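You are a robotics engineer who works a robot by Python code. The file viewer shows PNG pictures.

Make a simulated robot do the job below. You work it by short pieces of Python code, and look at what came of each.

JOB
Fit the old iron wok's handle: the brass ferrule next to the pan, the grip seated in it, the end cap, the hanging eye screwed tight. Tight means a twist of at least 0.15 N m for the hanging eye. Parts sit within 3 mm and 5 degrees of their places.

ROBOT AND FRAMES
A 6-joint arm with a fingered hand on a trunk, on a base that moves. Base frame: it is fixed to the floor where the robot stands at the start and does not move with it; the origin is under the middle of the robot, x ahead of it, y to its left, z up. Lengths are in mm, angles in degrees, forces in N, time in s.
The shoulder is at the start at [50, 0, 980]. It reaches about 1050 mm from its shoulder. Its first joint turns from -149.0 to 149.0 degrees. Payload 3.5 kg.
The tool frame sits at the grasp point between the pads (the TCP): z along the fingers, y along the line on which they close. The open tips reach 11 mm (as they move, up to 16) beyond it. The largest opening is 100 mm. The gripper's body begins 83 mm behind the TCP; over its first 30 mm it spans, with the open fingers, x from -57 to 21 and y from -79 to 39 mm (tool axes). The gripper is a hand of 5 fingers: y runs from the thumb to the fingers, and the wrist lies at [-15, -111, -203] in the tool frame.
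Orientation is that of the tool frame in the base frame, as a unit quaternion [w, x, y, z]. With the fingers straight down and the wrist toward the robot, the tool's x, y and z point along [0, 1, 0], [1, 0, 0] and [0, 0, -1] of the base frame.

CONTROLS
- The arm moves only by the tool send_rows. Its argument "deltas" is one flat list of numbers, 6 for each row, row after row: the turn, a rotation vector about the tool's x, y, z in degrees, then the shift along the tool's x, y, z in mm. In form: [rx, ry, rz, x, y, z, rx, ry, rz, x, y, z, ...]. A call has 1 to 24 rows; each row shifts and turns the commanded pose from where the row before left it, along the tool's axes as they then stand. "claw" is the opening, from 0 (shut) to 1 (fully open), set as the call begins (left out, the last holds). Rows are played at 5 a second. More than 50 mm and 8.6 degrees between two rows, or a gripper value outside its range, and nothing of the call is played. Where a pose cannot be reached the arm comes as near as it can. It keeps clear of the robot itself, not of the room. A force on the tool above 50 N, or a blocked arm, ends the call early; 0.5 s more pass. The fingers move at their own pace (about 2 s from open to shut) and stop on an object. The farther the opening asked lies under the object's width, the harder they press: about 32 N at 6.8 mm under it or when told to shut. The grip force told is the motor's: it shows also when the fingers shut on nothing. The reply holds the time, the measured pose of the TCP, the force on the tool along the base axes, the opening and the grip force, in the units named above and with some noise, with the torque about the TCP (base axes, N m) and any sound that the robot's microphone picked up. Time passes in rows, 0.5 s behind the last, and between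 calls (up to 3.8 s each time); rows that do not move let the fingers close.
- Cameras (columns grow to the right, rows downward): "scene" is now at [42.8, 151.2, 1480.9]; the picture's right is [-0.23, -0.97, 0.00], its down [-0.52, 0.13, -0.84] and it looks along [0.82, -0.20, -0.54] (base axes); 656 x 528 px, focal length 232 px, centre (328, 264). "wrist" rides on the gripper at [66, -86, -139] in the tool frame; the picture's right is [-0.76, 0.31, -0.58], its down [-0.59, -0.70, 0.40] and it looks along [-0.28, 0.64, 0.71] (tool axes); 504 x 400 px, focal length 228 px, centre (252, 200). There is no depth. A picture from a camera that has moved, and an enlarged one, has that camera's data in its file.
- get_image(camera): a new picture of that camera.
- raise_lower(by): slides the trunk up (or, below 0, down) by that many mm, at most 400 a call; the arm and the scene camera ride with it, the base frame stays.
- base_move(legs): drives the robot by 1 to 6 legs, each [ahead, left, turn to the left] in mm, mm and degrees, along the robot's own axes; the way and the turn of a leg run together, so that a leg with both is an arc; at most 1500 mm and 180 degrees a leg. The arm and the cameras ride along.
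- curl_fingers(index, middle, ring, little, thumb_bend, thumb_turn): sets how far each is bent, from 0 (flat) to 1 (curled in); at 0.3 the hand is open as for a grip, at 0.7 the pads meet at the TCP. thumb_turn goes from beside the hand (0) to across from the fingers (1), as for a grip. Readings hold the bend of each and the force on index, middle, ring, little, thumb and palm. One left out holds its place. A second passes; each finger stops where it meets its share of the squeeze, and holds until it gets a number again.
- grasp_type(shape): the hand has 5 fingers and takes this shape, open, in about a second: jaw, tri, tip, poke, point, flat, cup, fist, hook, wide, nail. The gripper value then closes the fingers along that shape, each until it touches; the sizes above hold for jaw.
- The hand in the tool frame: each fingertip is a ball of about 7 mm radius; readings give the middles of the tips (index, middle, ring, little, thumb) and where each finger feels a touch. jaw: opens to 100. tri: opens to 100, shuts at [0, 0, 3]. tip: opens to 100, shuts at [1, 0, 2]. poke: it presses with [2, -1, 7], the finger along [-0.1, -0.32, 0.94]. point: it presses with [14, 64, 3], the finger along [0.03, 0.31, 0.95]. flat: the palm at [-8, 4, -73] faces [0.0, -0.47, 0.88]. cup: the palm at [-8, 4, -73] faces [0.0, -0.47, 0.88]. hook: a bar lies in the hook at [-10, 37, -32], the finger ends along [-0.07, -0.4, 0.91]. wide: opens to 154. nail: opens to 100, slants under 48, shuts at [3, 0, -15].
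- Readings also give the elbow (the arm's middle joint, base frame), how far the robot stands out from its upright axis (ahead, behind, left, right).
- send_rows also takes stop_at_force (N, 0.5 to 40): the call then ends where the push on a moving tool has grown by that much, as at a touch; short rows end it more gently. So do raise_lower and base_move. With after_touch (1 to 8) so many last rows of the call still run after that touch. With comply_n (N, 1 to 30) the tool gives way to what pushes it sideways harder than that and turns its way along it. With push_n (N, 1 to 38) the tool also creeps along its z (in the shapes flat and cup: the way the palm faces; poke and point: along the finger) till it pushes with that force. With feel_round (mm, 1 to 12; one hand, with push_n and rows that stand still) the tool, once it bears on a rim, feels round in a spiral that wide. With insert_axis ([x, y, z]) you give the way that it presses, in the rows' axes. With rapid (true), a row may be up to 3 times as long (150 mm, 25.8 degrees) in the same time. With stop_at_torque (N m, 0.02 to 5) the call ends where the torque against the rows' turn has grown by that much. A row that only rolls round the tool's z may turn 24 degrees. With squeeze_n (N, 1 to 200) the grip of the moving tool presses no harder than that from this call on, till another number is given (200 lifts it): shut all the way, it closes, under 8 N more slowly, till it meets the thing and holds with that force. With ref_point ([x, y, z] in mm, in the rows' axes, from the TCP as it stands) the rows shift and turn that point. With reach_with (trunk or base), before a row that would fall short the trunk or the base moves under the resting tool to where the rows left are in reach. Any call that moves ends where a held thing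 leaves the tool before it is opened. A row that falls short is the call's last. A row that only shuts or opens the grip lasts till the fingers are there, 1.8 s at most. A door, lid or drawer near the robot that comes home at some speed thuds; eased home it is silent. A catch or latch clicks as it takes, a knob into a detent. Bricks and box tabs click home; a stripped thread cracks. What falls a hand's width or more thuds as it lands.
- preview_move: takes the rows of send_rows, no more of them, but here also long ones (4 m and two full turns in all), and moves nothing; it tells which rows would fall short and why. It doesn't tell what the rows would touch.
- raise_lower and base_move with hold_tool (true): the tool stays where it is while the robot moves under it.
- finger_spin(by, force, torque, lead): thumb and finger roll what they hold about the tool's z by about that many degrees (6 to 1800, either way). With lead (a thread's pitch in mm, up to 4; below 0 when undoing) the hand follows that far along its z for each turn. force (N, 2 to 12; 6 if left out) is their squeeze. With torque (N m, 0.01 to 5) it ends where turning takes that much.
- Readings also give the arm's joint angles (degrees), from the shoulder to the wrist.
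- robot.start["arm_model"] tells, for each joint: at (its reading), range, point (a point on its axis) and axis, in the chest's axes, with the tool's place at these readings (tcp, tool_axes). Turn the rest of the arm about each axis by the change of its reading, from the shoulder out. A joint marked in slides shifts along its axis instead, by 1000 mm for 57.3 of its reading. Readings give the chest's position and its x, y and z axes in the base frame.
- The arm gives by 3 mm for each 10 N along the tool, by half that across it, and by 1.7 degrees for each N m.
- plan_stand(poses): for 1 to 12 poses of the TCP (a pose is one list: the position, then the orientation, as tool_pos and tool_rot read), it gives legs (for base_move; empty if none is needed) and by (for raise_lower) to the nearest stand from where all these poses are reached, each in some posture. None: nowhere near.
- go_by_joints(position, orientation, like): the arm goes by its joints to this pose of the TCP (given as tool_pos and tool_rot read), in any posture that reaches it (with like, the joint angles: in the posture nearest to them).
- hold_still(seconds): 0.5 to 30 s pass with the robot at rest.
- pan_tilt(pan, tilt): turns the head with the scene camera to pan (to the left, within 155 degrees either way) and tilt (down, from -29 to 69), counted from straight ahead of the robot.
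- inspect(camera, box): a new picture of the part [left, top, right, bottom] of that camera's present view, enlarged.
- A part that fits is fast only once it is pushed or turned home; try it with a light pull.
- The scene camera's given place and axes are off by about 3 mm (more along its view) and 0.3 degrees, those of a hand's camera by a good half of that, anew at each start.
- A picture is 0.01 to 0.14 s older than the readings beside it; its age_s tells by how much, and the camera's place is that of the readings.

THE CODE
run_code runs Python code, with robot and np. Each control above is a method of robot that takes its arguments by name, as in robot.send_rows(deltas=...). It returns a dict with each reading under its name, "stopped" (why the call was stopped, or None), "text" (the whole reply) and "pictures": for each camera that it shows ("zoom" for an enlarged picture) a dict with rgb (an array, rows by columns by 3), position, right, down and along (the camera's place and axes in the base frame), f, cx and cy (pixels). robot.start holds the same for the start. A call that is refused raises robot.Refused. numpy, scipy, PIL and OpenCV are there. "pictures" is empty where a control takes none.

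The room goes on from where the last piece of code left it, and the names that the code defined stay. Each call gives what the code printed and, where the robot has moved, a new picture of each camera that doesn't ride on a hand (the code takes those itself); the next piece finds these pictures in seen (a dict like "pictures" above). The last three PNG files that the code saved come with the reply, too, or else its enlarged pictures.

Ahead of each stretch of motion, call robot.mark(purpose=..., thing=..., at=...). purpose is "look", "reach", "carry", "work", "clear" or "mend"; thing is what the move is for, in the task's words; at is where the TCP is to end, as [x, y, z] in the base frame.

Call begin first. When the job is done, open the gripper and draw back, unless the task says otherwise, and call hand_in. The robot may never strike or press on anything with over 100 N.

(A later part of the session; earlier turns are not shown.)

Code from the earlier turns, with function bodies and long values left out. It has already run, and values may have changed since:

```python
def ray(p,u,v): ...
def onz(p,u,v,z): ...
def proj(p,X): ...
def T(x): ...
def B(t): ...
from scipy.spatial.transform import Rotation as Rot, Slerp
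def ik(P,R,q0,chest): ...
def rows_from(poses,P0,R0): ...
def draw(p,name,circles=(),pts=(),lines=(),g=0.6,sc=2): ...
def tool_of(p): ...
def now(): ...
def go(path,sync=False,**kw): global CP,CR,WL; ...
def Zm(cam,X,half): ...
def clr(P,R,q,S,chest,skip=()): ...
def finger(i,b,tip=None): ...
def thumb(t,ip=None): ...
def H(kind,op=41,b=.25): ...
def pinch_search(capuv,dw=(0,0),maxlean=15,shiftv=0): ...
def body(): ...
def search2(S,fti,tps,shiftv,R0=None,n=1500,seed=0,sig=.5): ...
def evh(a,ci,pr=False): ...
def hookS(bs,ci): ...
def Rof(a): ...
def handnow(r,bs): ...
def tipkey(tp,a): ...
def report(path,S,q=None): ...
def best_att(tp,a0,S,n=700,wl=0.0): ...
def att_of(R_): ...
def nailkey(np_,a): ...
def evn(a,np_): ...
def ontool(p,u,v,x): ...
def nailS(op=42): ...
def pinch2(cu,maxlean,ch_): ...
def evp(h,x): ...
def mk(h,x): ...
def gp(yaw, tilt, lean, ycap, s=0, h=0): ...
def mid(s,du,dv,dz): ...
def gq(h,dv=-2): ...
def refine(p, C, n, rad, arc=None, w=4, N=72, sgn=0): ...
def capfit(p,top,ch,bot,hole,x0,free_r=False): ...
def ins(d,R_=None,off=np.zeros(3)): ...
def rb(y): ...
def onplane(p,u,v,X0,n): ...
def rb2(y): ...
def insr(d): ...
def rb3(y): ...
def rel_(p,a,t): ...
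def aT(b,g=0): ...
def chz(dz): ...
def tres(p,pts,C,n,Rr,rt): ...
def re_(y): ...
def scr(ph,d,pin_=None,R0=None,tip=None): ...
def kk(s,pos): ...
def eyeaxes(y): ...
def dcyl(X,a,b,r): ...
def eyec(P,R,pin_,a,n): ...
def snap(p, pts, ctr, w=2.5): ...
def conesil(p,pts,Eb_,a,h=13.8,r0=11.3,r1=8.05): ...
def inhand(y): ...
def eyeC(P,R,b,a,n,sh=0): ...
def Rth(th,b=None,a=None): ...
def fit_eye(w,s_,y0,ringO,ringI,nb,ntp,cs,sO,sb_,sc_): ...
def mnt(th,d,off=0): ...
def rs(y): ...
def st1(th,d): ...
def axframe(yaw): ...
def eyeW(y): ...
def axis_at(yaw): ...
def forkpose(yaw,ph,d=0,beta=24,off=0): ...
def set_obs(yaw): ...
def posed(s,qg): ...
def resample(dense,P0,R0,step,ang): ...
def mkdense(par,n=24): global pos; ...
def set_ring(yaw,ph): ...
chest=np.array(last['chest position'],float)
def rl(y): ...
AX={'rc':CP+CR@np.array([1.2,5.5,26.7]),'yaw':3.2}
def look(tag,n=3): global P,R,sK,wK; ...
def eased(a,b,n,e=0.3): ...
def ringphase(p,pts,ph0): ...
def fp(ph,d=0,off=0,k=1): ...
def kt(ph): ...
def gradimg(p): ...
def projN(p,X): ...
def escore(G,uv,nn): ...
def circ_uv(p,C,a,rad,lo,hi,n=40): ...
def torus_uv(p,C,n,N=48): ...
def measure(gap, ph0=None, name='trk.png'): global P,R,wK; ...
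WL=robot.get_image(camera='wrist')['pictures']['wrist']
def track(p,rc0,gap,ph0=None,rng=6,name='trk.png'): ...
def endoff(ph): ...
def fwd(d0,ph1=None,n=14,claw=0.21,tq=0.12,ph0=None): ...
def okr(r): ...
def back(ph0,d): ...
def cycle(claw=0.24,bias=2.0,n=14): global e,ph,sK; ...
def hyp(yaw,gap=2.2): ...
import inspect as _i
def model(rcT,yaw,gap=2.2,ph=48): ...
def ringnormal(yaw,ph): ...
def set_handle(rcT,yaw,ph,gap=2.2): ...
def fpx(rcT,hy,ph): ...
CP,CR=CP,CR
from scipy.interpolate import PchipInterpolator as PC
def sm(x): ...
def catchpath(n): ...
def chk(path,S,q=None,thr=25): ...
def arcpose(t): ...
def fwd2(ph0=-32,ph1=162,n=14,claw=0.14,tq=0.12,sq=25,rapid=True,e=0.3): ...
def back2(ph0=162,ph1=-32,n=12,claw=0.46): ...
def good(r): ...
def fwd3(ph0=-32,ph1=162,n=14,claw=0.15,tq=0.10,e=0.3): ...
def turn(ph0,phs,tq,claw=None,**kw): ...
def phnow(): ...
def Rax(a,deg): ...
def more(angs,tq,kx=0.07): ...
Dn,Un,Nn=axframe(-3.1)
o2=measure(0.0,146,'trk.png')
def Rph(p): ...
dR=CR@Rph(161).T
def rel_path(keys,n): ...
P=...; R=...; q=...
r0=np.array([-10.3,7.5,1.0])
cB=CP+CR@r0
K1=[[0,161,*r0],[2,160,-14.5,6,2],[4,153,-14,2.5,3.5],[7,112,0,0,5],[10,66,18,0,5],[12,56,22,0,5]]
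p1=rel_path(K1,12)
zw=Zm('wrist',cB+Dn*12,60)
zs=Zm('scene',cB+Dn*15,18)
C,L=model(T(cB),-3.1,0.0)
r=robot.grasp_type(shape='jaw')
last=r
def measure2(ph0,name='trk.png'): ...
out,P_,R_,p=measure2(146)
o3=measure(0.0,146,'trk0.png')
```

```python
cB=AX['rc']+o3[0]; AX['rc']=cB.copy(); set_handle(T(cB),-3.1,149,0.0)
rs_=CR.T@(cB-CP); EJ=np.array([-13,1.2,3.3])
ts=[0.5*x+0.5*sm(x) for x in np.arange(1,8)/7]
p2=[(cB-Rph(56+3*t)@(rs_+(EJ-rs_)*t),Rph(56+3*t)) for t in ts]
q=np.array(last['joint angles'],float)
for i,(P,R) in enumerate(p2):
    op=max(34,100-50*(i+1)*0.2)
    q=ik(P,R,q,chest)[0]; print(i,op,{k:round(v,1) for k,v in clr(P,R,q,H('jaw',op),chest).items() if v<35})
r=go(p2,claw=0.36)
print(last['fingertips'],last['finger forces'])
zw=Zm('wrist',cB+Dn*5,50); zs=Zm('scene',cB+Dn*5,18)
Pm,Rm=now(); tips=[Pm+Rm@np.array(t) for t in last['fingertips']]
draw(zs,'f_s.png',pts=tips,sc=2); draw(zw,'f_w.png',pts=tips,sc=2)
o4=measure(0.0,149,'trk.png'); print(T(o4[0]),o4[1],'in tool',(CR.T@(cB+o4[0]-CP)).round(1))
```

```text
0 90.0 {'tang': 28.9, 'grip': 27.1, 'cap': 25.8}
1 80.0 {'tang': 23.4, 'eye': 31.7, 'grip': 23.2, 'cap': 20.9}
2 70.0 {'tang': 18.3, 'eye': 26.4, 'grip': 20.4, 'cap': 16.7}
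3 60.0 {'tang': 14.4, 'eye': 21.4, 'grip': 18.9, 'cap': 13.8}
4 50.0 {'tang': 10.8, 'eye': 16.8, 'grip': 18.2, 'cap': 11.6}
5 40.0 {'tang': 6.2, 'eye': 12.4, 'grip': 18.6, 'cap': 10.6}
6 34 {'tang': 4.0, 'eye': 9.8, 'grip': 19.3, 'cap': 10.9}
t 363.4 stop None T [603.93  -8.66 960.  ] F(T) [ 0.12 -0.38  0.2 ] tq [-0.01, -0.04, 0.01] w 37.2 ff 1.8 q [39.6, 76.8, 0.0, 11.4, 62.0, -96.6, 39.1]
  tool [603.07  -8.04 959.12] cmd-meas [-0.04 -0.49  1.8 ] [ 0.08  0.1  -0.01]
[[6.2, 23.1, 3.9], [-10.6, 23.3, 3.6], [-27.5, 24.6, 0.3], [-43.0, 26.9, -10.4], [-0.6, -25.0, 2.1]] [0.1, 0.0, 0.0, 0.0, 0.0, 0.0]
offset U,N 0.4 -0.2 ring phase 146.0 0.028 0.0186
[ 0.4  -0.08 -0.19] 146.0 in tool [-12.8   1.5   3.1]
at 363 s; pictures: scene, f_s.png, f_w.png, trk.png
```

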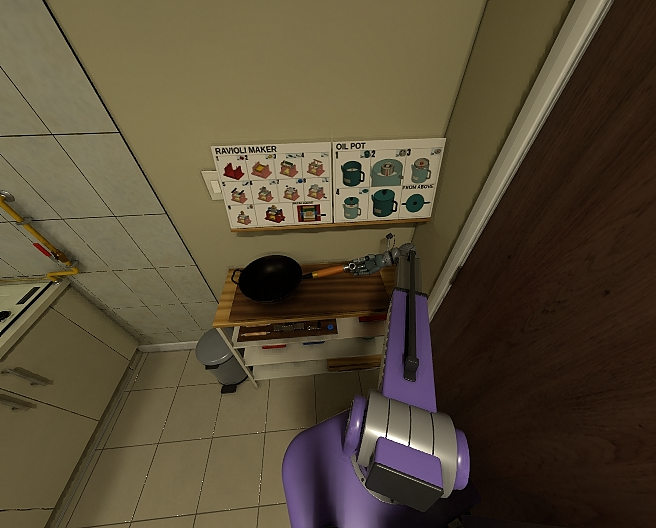

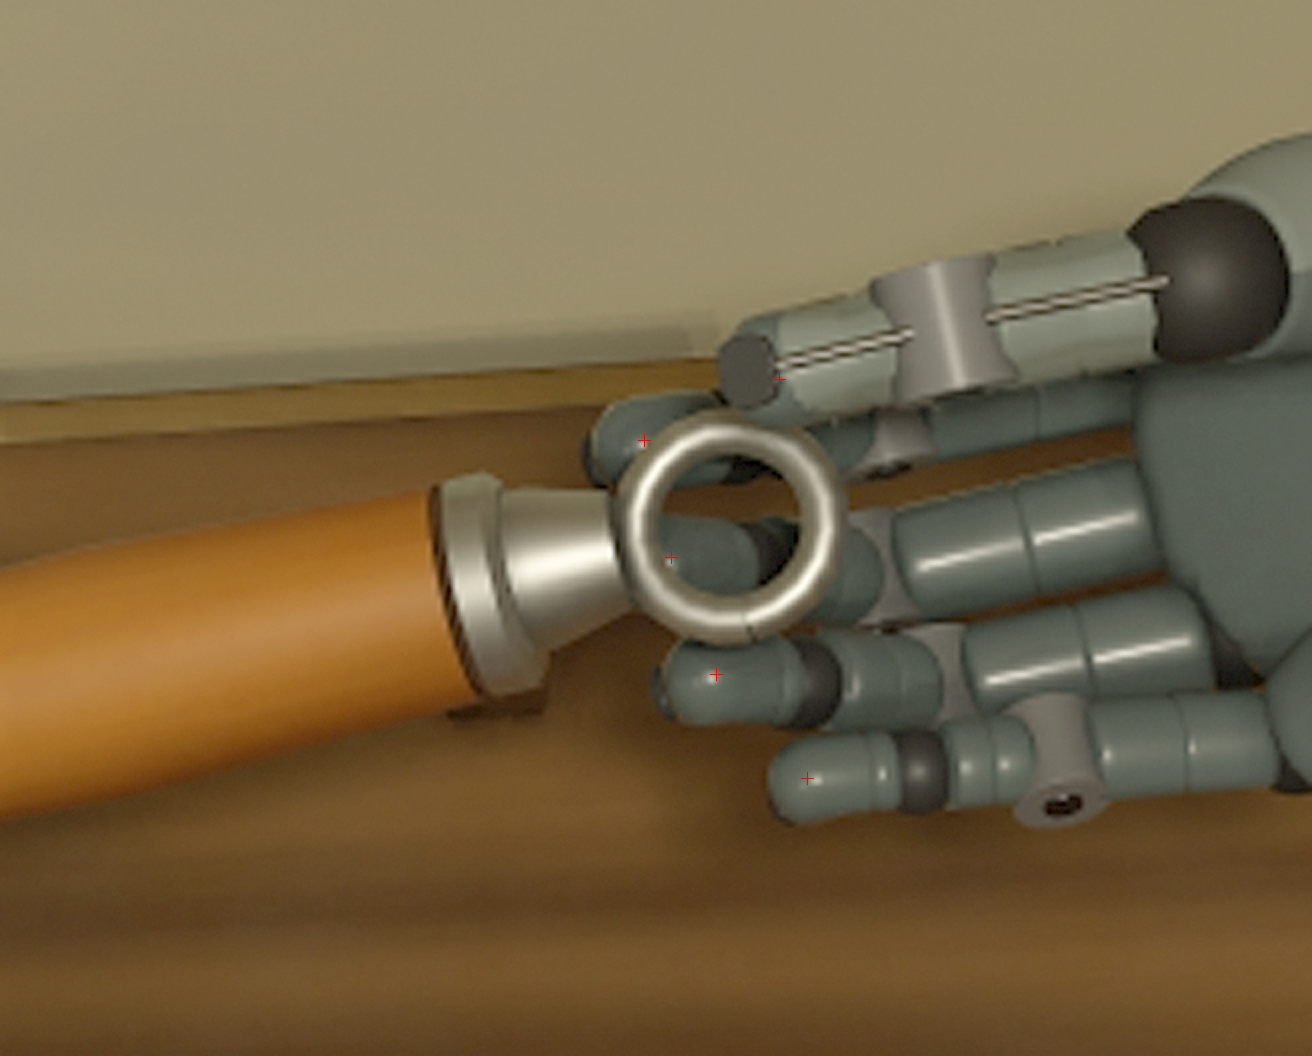

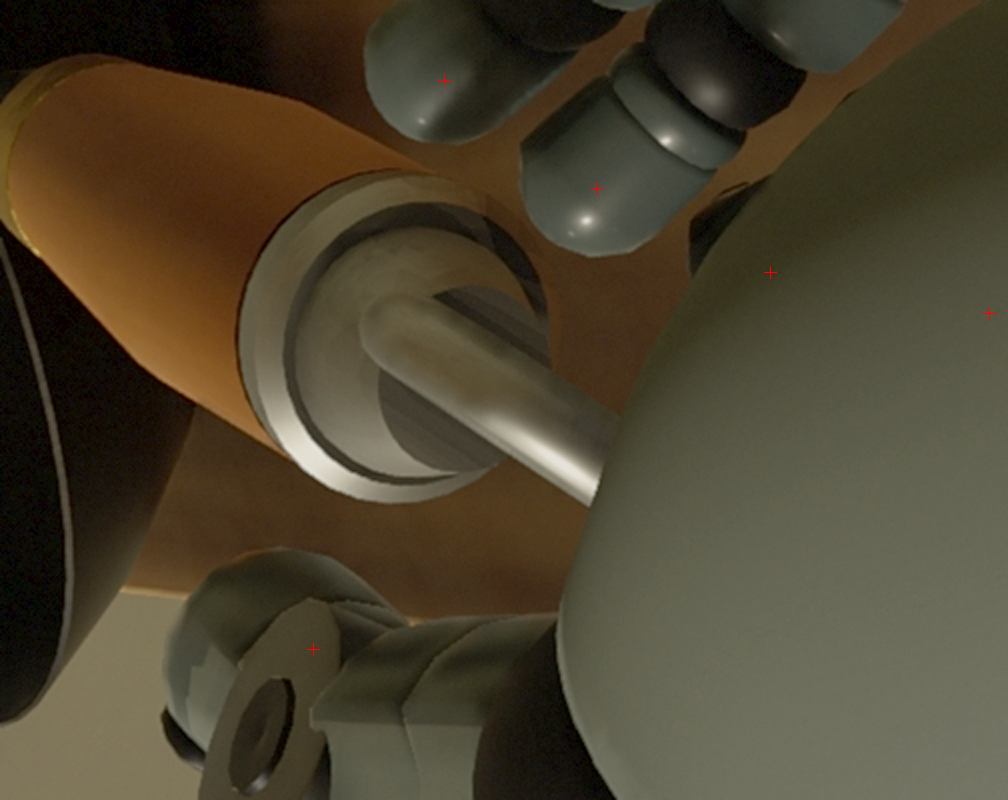

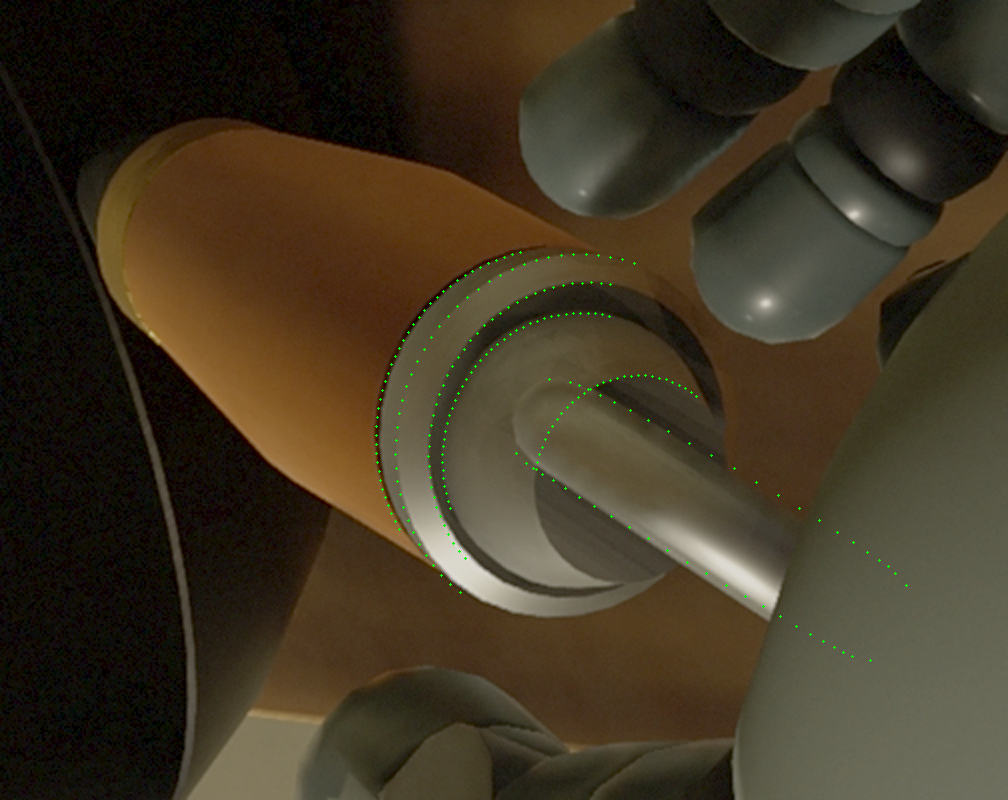

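```python
cB=cB+o4[0]*0.5
robot.mark(purpose='work',thing='hanging eye',at=[float(x) for x in CP])
r=go([(CP.copy(),CR.copy())]*2,claw=0.0,squeeze_n=18)
tq0=float(np.array(last['torque'])@Dn)
print(last['fingertips'],last['finger forces'],'axis torque',round(tq0,3))
zw=Zm('wrist',cB+Dn*5,50); zs=Zm('scene',cB+Dn*5,18)
draw(zs,'f_s.png',sc=2); draw(zw,'f_w.png',sc=2)
```

```text
t 365.7 stop None T [603.37  -9.57 959.4 ] F(T) [ 0.62 -2.01  1.9 ] tq [-0.19, -0.16, -0.03] w 0.0 ff 17.8 q [39.6, 76.9, 0.0, 11.4, 61.8, -96.5, 38.8]
  | mean force: [-0.2, -1.02, 0.04]
  | touch: [-, [-12.6, 7.7, 12.0], [-27.7, 2.4, 2.2], -, [-2.1, -3.8, 1.1]]
  tool [602.95  -8.51 961.07] cmd-meas [ 0.08 -0.02 -0.16] [0.17 0.15 0.19]
[[6.1, -4.8, -1.7], [-12.3, 7.8, 5.0], [-28.7, 7.2, -0.1], [-43.3, 2.6, -13.7], [0.7, -9.2, 2.8]] [0.1, 11.7, 2.2, 0.1, 14.5, 0.0] axis torque -0.196
at 366 s; pictures: scene, f_s.png, f_w.png
```

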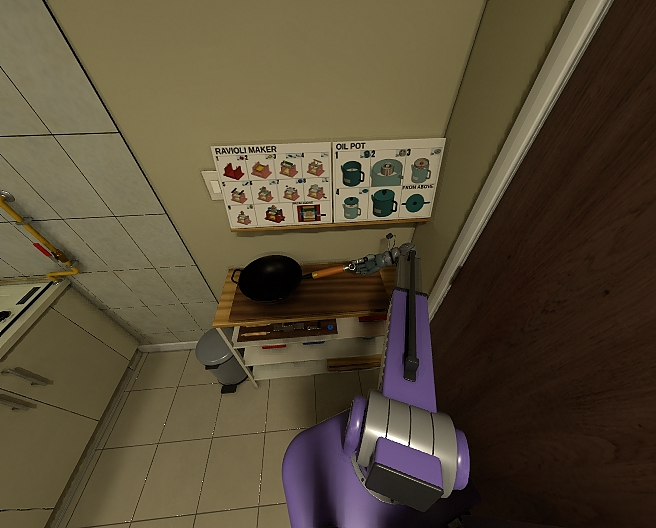

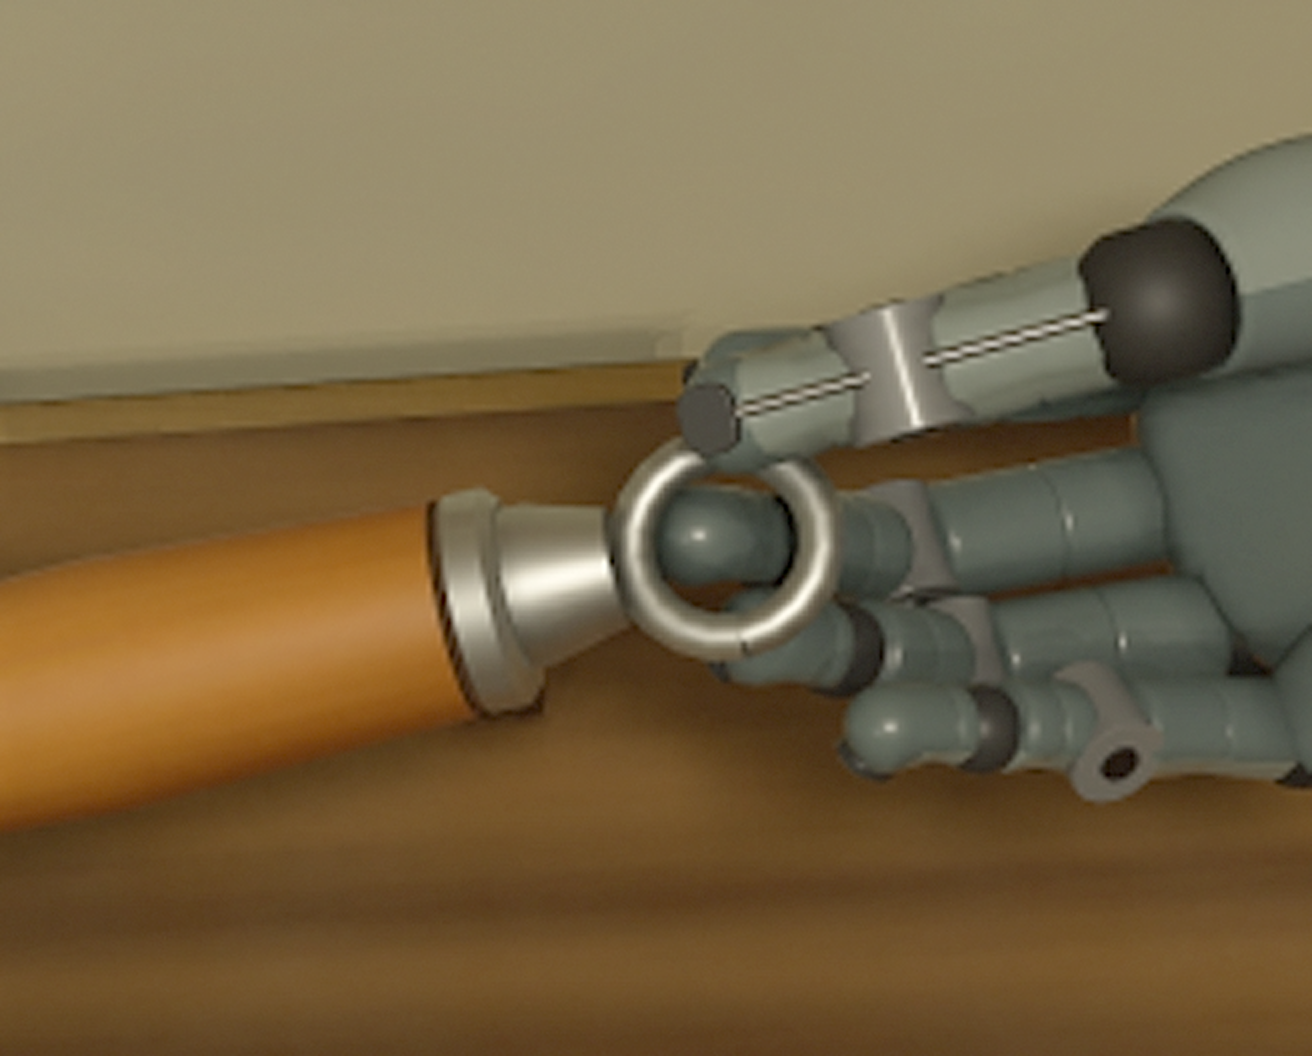

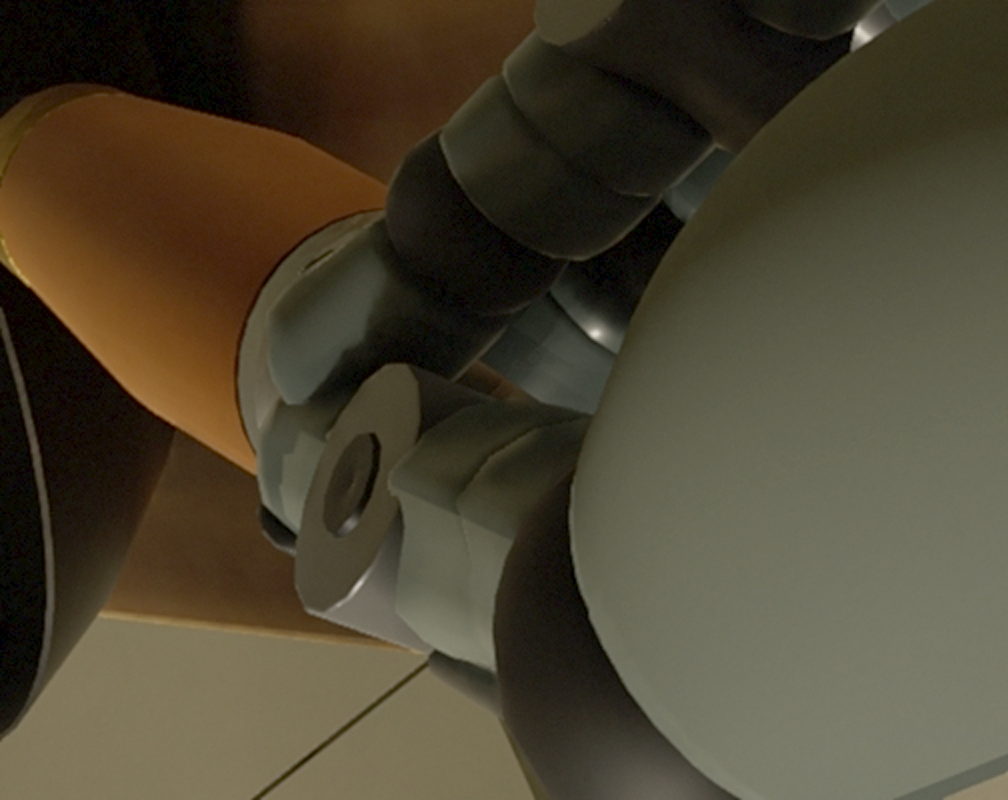

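```python
cB=cB-CR[:,0]*2.3
r=more(np.r_[1.5,np.arange(4,20,3)],0.10,kx=0.0)
print(last['text'][:700])
zw=Zm('wrist',cB+Dn*5,50); zs=Zm('scene',cB+Dn*5,18)
draw(zs,'f_s.png',sc=2); draw(zw,'f_w.png',sc=2)
```

```text
t 368.0 stop None T [605.88 -10.26 955.4 ] F(T) [-0.24 -0.91 -3.  ] tq [-0.06, -0.03, 0.04] w 0.0 ff 5.2 q [39.6, 77.0, 0.0, 11.5, 59.8, -98.9, 57.8]
  | touch: [-, [-9.8, -1.9, 5.0], -, -, -]
  tool [604.96 -11.24 955.32] cmd-meas [-0.27  1.17  1.14] [-0.05  0.06 -0.25]
   tips [6.0, 0.7, 0.0] [-1.8, -2.1, 1.1] ff [0.0, 4.5, 0.1, 0.0, 0.1, 0.0] axis torque -0.059 phase 78.5
time: 368.0
tool_pos: [576.1, -187.9, 955.4]
tool_rot: [0.743, -0.646, 0.02, -0.173]
wrist_force: [-0.5, -0.8, -3.0]
torque: [-0.06, -0.03, 0.04]
grip_width: 0.0
finger_force: 5.2
shape: jaw
bend: [0.73, 0.71, 0.7, 0.73, 0.71, 1.0]
finger forces: [0.0, 4.5, 0.1, 0.0, 0.1, 0.0]
fingertips: [[6.0, 0.7, 0.0], [-10.3, 2.4, 4.1], [-26.5, 8.0, 0.5], [-43.3, 2.6, -13.7], [-1.8, -2.1, 1.1]]
touch: [-, [-9.8, -1.9, 5.0], -, -, -]
joint angles: [39.6, 77.0, 0.0, 11.5, 59.8, -98.9, 57.8]
elbow: [405.5, -326.1, 1048.6]
joints allow a turn about the tool's z of: [30.0, -110.0]
trunk travel left (down, up): [-675.0, 35.0]
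robot x, y, heading: [-74.4, 38.7, -0.2]
stands out: [670.0, 334.0, 310.0, 481.0]
ch
at 371 s; pictures: scene, f_s.png, f_w.png
```

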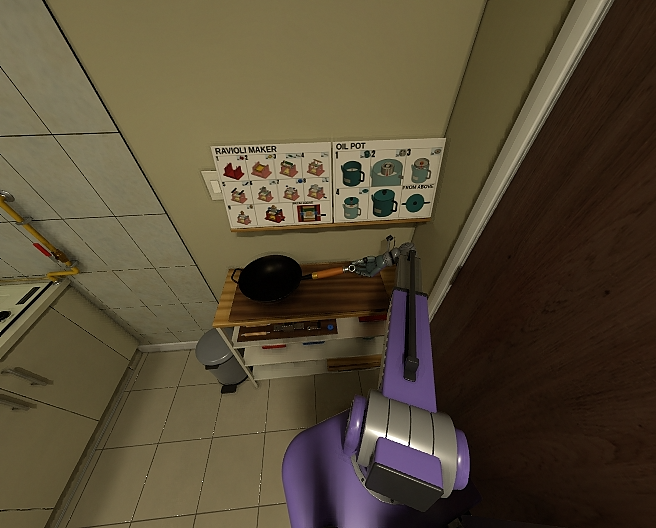

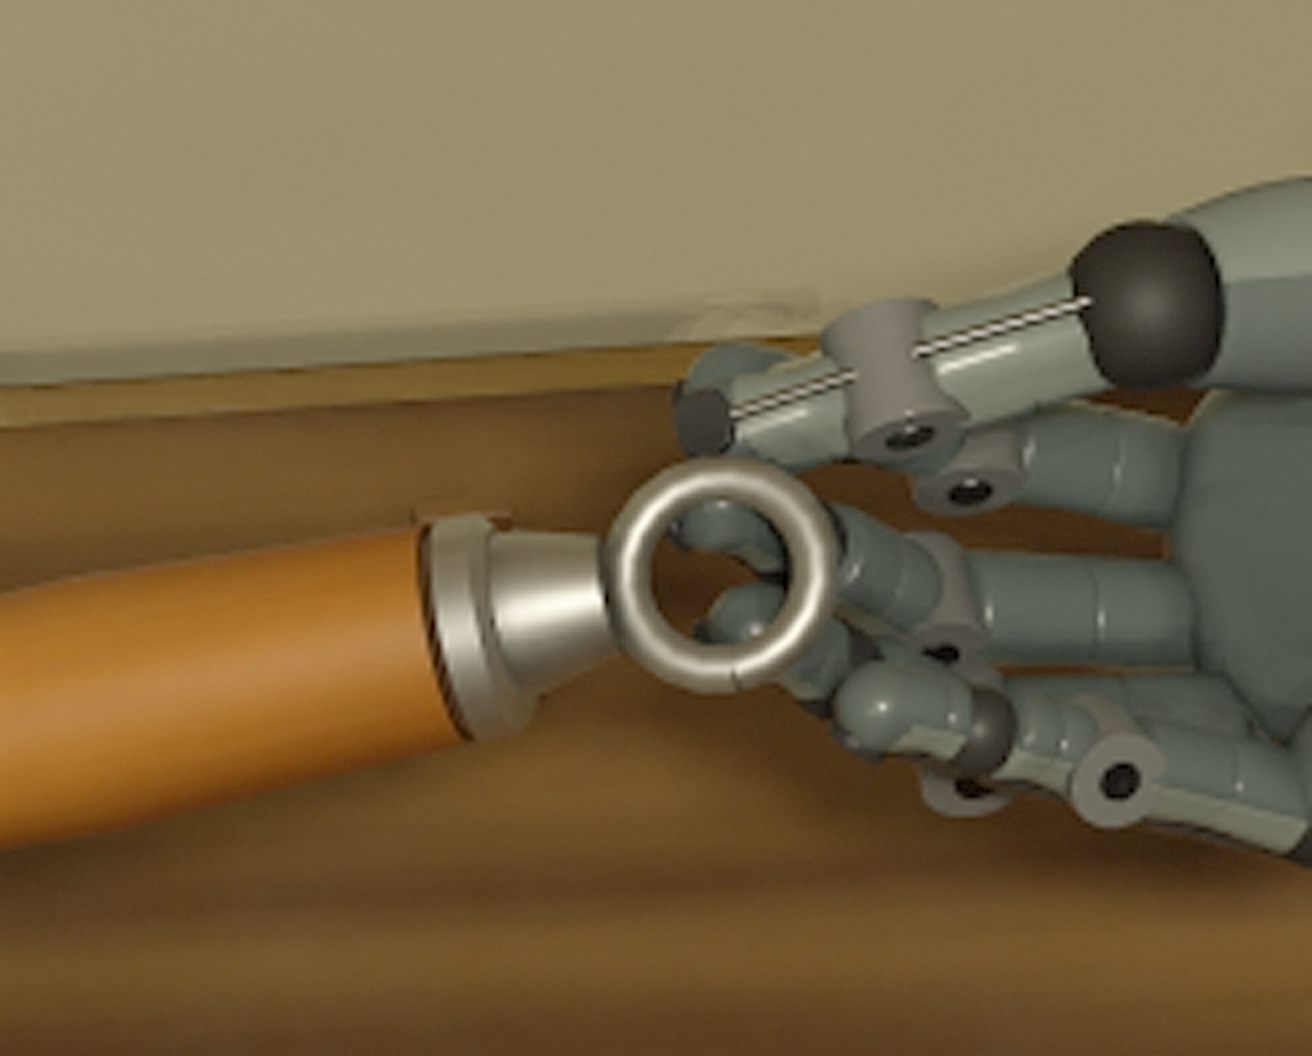

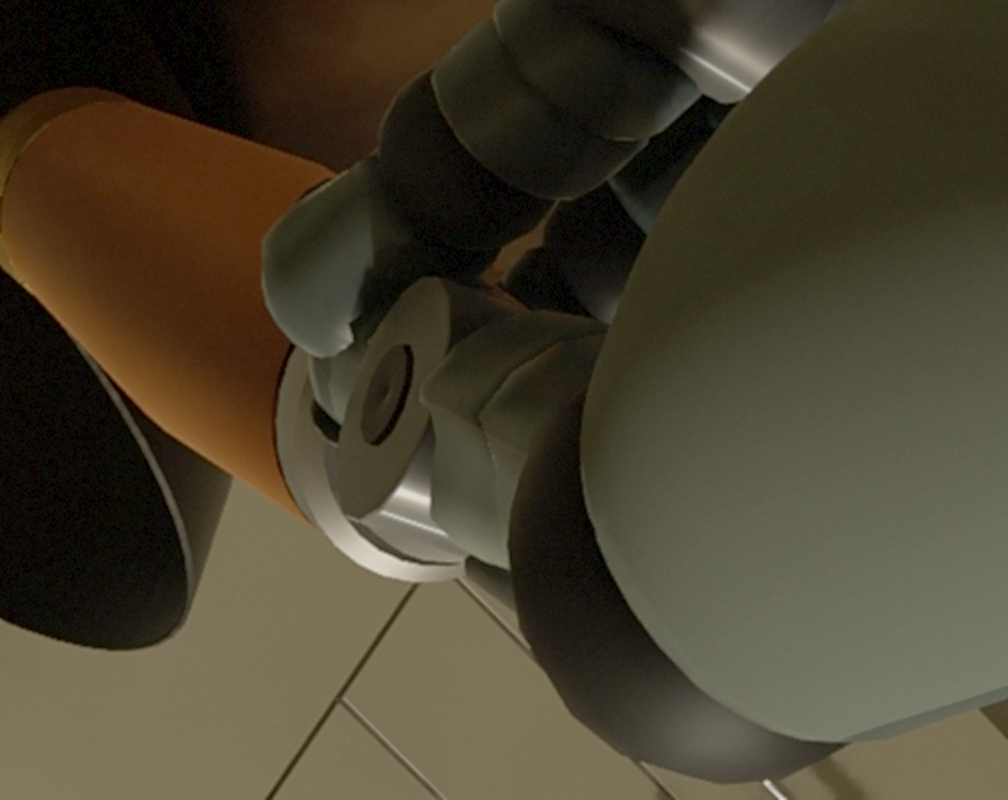

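```python
P_,R_=CP.copy(),CR.copy()
cE=P_+R_@np.array([-21,-3,5.])     # where the ring will lie once let down
print(T(cE))
pth=[]
for t,sx in zip([0,0.05,0.25,0.6,0.9,1.0],[1.5,3,3,1,-2,-4]):
    Q=Rax(Dn,-16*t); R=Q@R_; pth.append((cE+Q@(P_-cE)+R[:,0]*sx,R))
robot.mark(purpose='mend',thing='hanging eye',at=[float(x) for x in pth[-1][0]])
r=go(pth,claw=0.42); print(last['fingertips'],last['finger forces'],phnow())
zs=Zm('scene',cB+Dn*5,18); zw=Zm('wrist',cE+Dn*5,50)
draw(zs,'f_s.png',sc=2); draw(zw,'f_w.png',sc=2)
```

```text
[583.34  -5.73 955.98]
t 372.5 stop None T [602.08  -7.76 959.1 ] F(T) [-0.38 -0.12 -0.5 ] tq [-0.03, 0.01, 0.0] w 40.1 ff 0.0 q [39.6, 76.8, 0.0, 11.2, 61.6, -97.0, 42.1]
  tool [602.2   -6.99 959.04] cmd-meas [-1.65 -1.57  1.29] [-0.07 -0.04 -0.31]
[[6.3, 28.1, 4.6], [-11.1, 27.8, 4.3], [-28.4, 27.7, 0.2], [-41.8, 29.0, -11.7], [-0.1, -29.9, 3.6]] [0.1, 0.1, 0.1, 0.0, 0.0, 0.0] 62.0
at 373 s; pictures: scene, f_s.png, f_w.png
```

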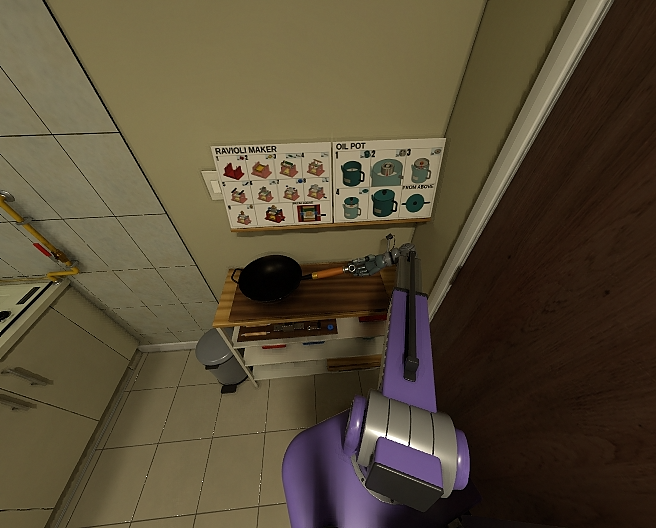

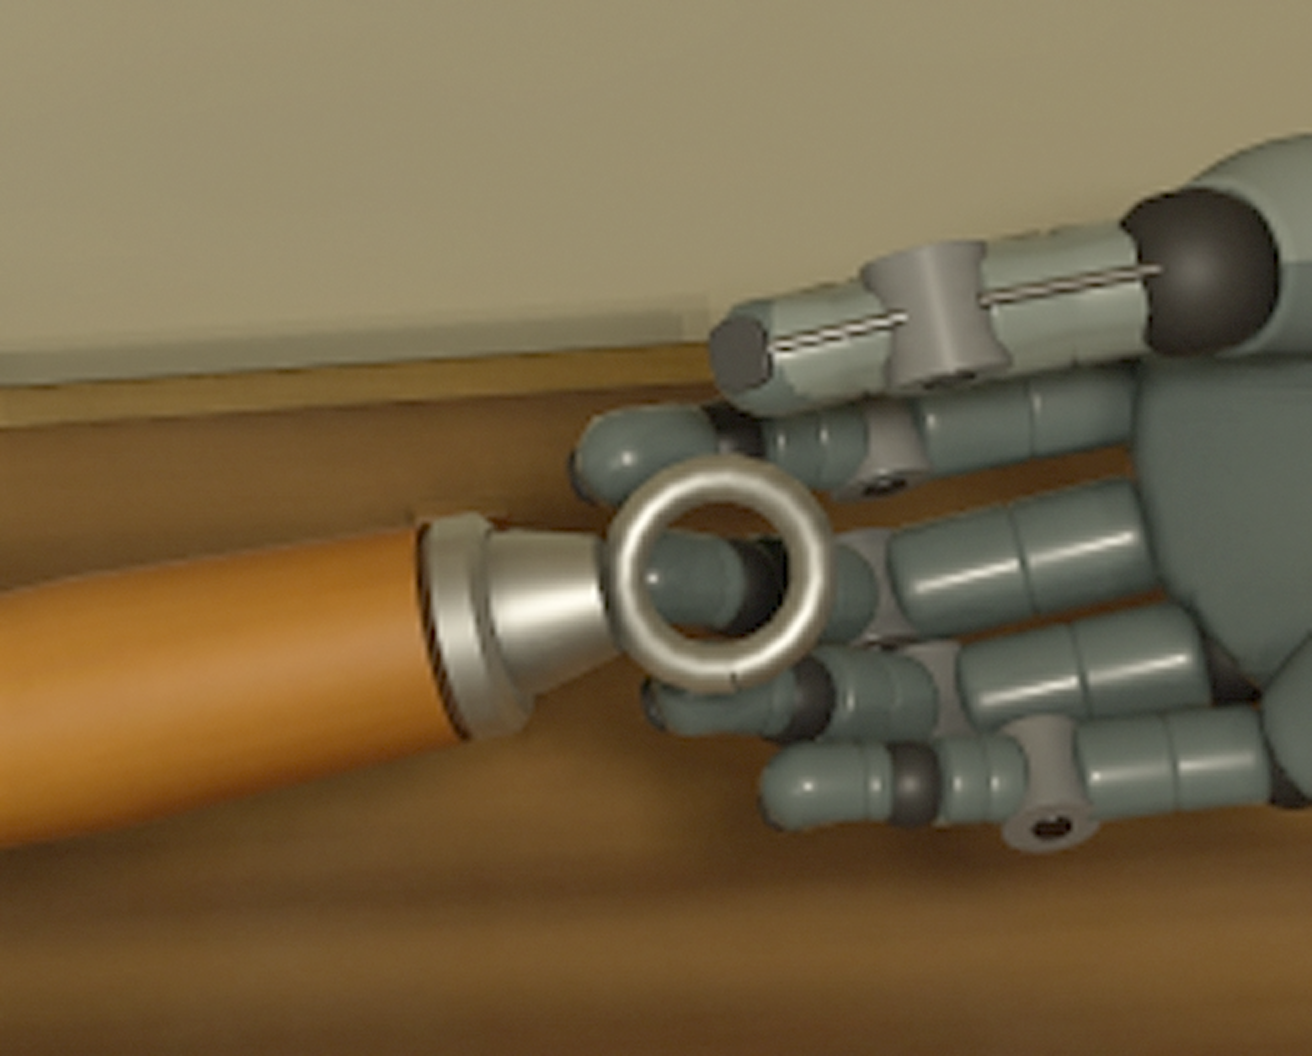

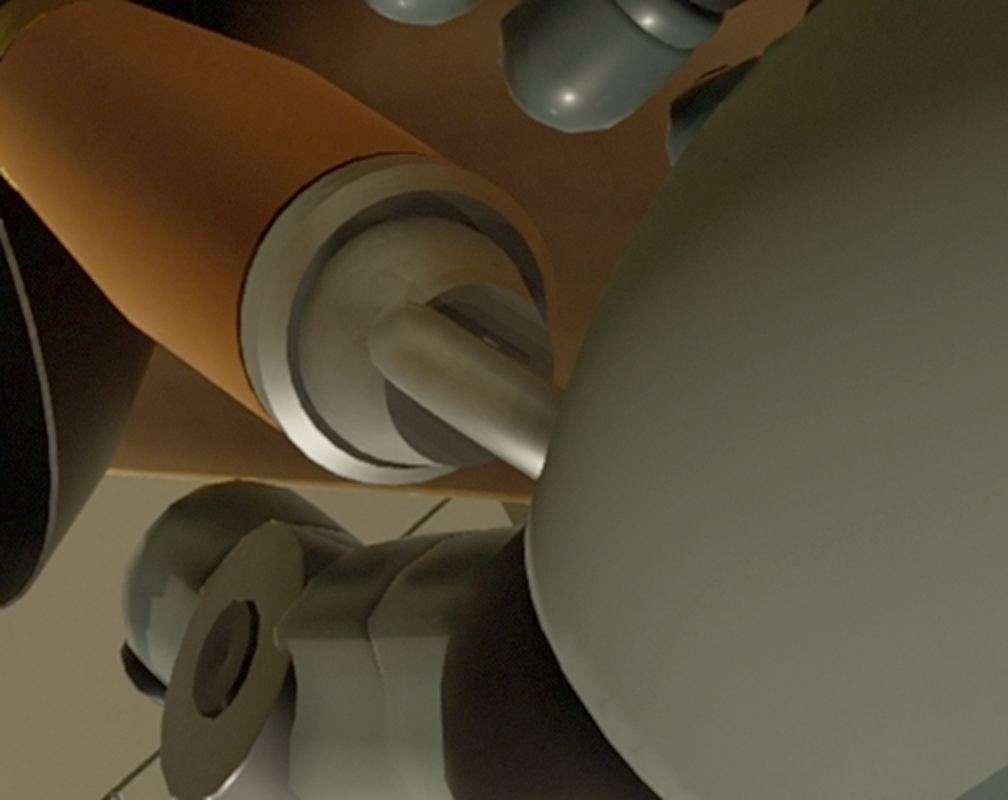

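```python
AX.update(yaw=-4.9,tilt=-1.8); Dn,Un,Nn=axframe(-4.9)
AX['rc']=CP+CR@np.array([-19,-3,5.5]); print(T(AX['rc']))
o5=measure(0.0,150,'trk.png'); cB=AX['rc']+o5[0]; print(T(cB),o5[1],'in tool',(CR.T@(cB-CP)).round(1))
print('scene ring',T(onz(zs,719/2,575/2,954.7)))
Pm,Rm=now()
for t in last['fingertips']: print(np.round(np.array(proj(zs,Pm+Rm@np.array(t)))*2))
```

```text
[581.48  -5.42 955.14]
offset U,N -0.9 -1.3 ring phase 149.0 0.0286 0.0191
[580.55  -5.74 953.91] 149.0 in tool [-20.4  -2.4   5.2]
scene ring [577.46  -3.13 954.7 ]
[617. 450.]
[645. 568.]
[698. 684.]
[797. 771.]
[765. 343.]
at 373 s; pictures: trk.png
```

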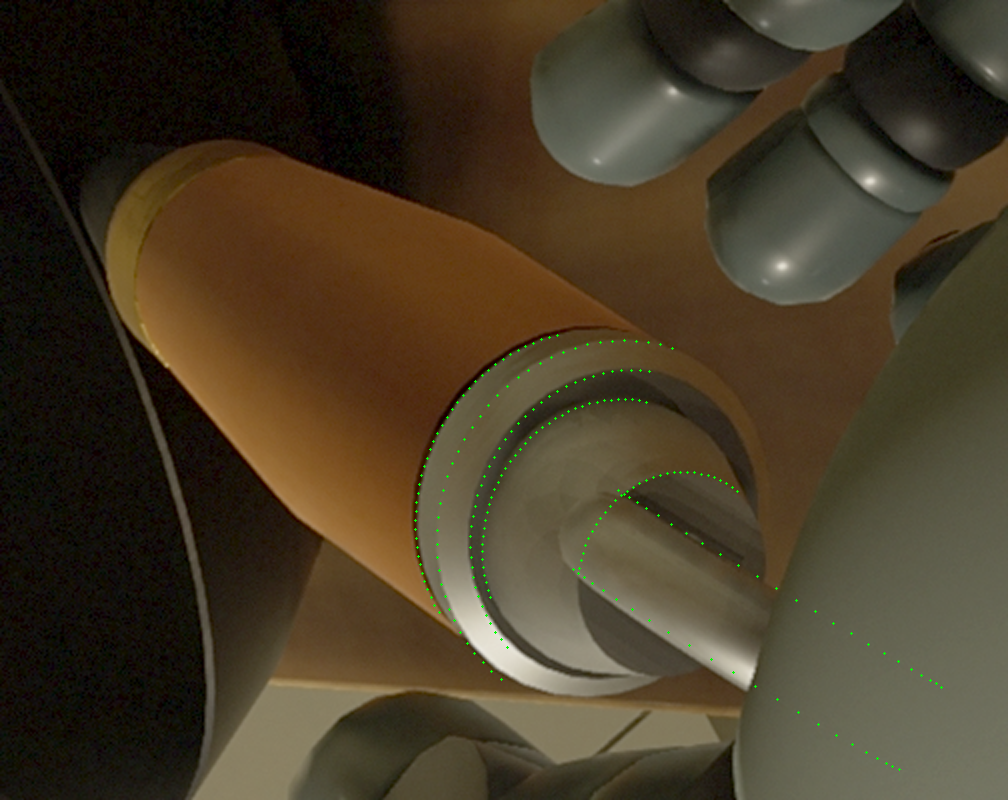

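```python
act=np.array([[622,457],[650,578],[695,688],[802,787],[762,358]])
Pm,Rm=CP.copy(),CR.copy()
pr=np.array([np.array(proj(zs,Pm+Rm@np.array(t)))*2 for t in last['fingertips']])
off=(act-pr).mean(0); print(off,(act-pr-off).round(0))
uv=(np.array([719,575])-off)/2
d=ray(zs,*uv); d=np.array(d[1] if isinstance(d,tuple) else d); o=np.array(zs['position'])
ot=Rm.T@(o-Pm); dt_=Rm.T@d
for y in (-5,-2.4,0): 
    s=(y-ot[1])/dt_[1]; print((ot+s*dt_).round(1))
print('view dir in tool',dt_/np.linalg.norm(dt_))
```

```text
[-12.09   9.67] [[ 3. -3.]
 [ 4.  0.]
 [-5. -6.]
 [ 4.  5.]
 [-6.  3.]]
[-21.7  -5.    6.8]
[-20.9  -2.4   5.8]
[-20.2   0.    4.8]
view dir in tool [ 0.27  0.9  -0.35]
at 373 s; pictures: none, as the robot has not moved
```

```python
cB=CP+CR@np.array([-20.7,-2.4,5.5]); EJ=np.array([-13.3,0.4,1.9])
Pt=cB-CR@EJ
robot.mark(purpose='reach',thing='hanging eye',at=[float(x) for x in Pt])
r=go([(CP+(Pt-CP)*t,CR.copy()) for t in (0.25,0.75,1.0)],squeeze_n=36)
print(last['fingertips'],last['finger forces'],last['bend'])
AX['rc']=cB.copy()
o6=measure(0.0,149,'trk.png'); print(o6[1],'in tool',(CR.T@(cB+o6[0]-CP)).round(1))
zs=Zm('scene',cB+Dn*5,18); draw(zs,'f_s.png',sc=2)
```

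```text
t 373.5 stop None T [592.66  -5.01 958.5 ] F(T) [-0.86 -0.26  1.2 ] tq [-0.01, 0.0, -0.02] w 40.1 ff 0.0 q [39.7, 76.6, 0.0, 10.8, 61.6, -97.0, 42.0]
  tool [592.71  -5.95 957.92] cmd-meas [-0.53 -0.25  2.02] [-0.22 -0.15 -0.3 ]
[[6.3, 28.1, 4.6], [-11.1, 27.8, 4.3], [-28.4, 27.7, 0.2], [-41.8, 29.0, -11.7], [-0.1, -29.9, 3.6]] [0.0, 0.0, 0.0, 0.0, 0.0, 0.0] [0.53, 0.53, 0.53, 0.56, 0.55, 1.0]
offset U,N -0.0 0.2 ring phase 147.0 0.0279 0.0212
147.0 in tool [-13.2   0.2   2. ]
at 374 s; pictures: scene, trk.png, f_s.png
```

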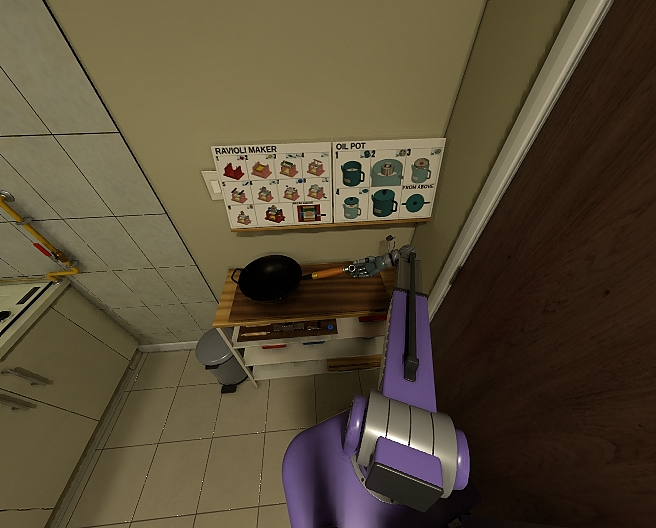

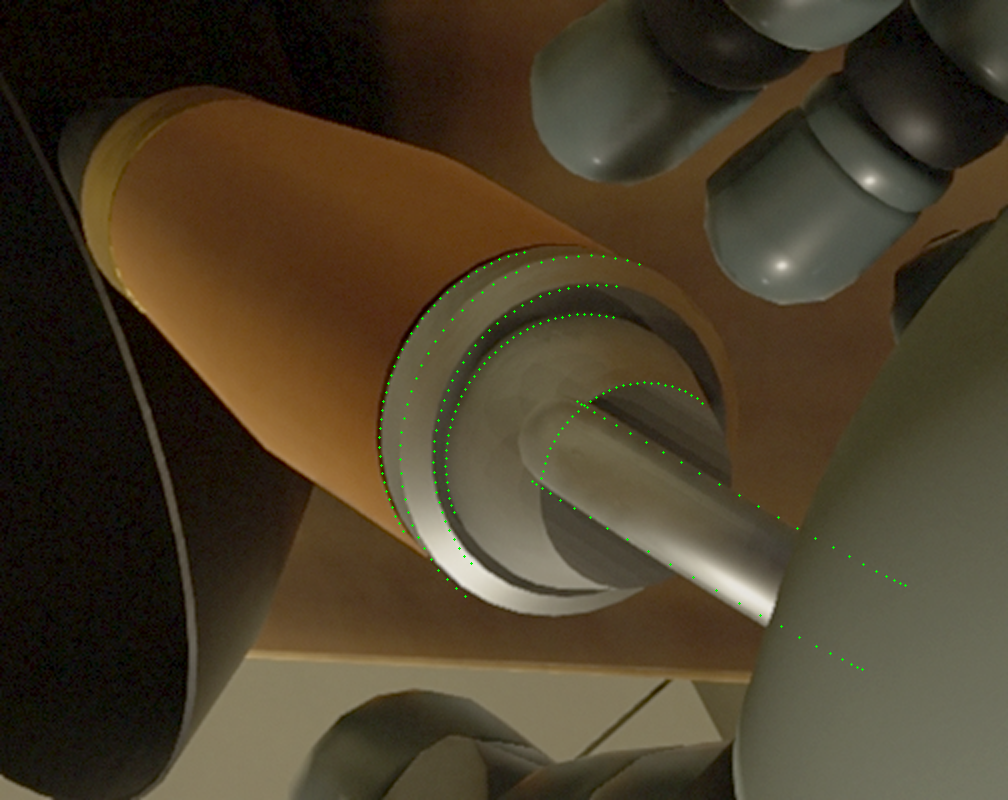

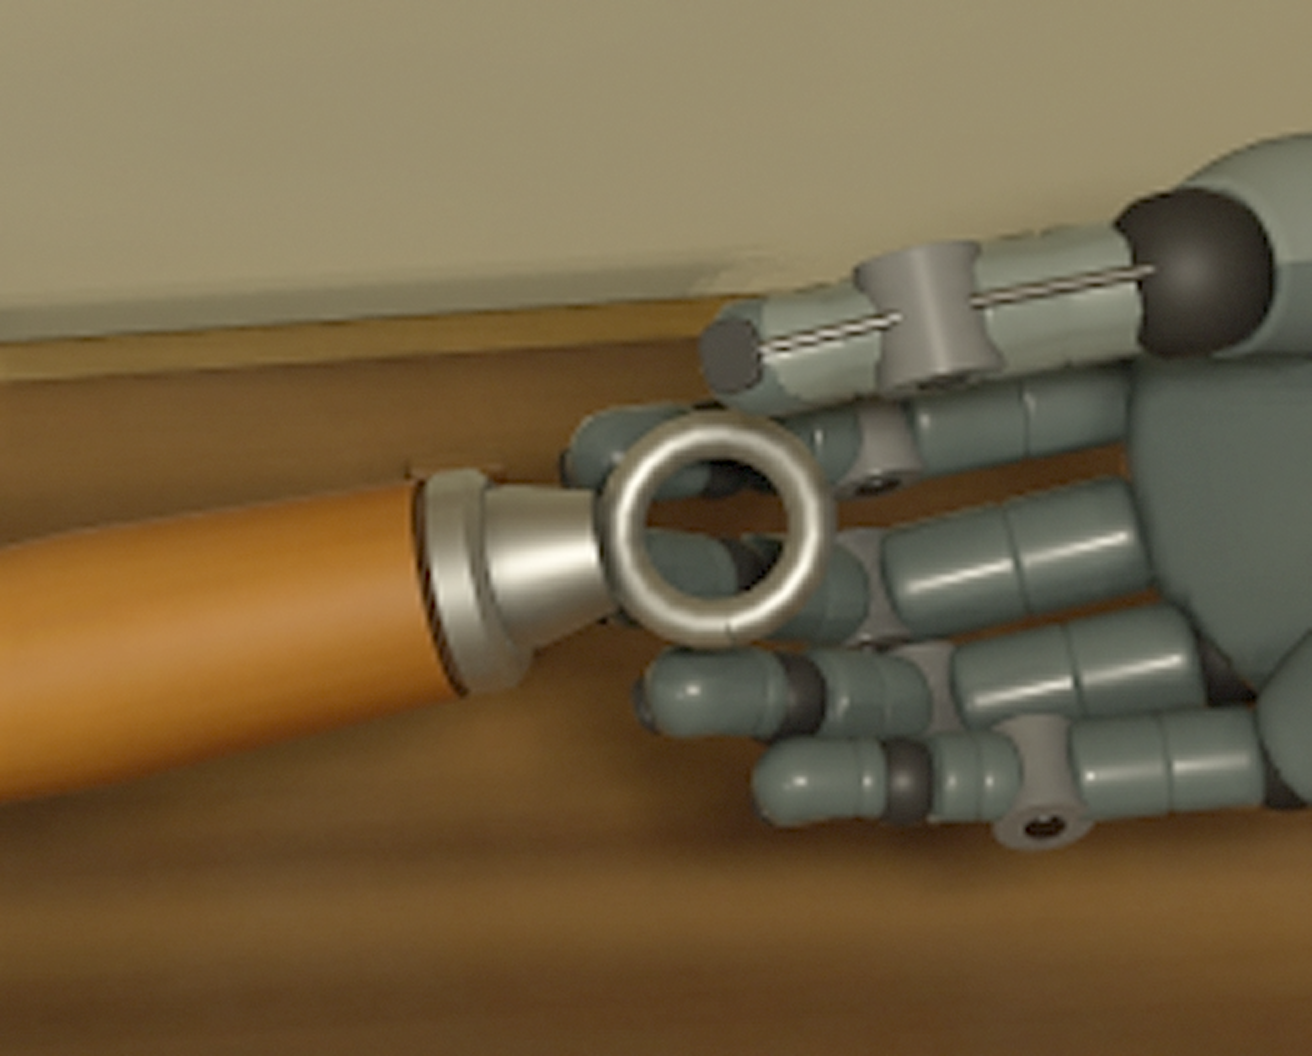

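```python
P_,R_=CP.copy(),CR.copy(); path=[]
for a in (2,5.5,9.5,13.5,17.5,21.5,24.5,26):
    Q=Rax(Dn,a); path.append((cB+Q@(P_-cB),Q@R_))
robot.mark(purpose='work',thing='hanging eye',at=[float(x) for x in path[-1][0]])
r=robot.curl_fingers(ring=0.69,thumb_bend=0.69); last=r
tq0=float(np.array(r['torque'])@Dn)
print(r['bend'],r['fingertips'],r['finger forces'],[l for l in r['text'].split('\n') if l.startswith('touch')],'tq',round(tq0,3),r['wrist_force'])
th=np.array(r['fingertips'][4]); rf=np.array(r['fingertips'][2])
if abs(th[0])<3.5 and -15<th[1]<-5 and 5<rf[1]<16:
    r=go(path,stop_at_torque=max(0.10,0.30+tq0))
    print(last['bend'],last['fingertips'],last['finger forces'],'axis torque',round(float(np.array(last['torque'])@Dn),3),'phase',phnow())
zs=Zm('scene',cB+Dn*5,18); zw=Zm('wrist',cB+Dn*5,50); draw(zs,'f_s.png',sc=2); draw(zw,'f_w.png',sc=2)
```

```text
[0.53, 0.53, 0.67, 0.56, 0.62, 1.0] [[6.3, 28.1, 4.6], [-11.1, 27.8, 4.3], [-27.5, 9.6, 1.2], [-42.2, 27.6, -11.9], [2.3, -7.9, 0.7]] [0.0, 0.0, 4.4, 0.0, 5.1, 0.0] ['touch: [-, -, [-27.2, 5.8, 3.0], -, [-0.3, -4.8, -1.6]]'] tq -0.101 [-0.7, 0.2, 1.0]
t 376.8 stop stopped in row 6: the held thing left the tool; the commanded pose is now the measured one T [592.66  -6.06 955.3 ] F(T) [ 0.15 -0.16  0.  ] tq [0.03, 0.0, 0.02] w 11.2 ff 0.0 q [39.8, 76.5, 0.0, 10.8, 60.2, -99.1, 57.9]
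  | stopped in row 6: the held thing left the tool; the commanded pose is now the measured one
  tool [593.16  -7.47 955.51] cmd-meas [0. 0. 0.] [0. 0. 0.]
[0.53, 0.53, 0.62, 0.56, 0.81, 1.0] [[6.3, 28.1, 4.6], [-11.1, 27.8, 4.3], [-28.0, 16.0, 2.6], [-42.2, 27.6, -11.9], [2.0, 3.0, -4.9]] [0.1, 0.0, 0.1, 0.1, 0.1, 0.0] axis torque 0.004 phase 78.0
at 377 s; pictures: scene, f_s.png, f_w.png
```

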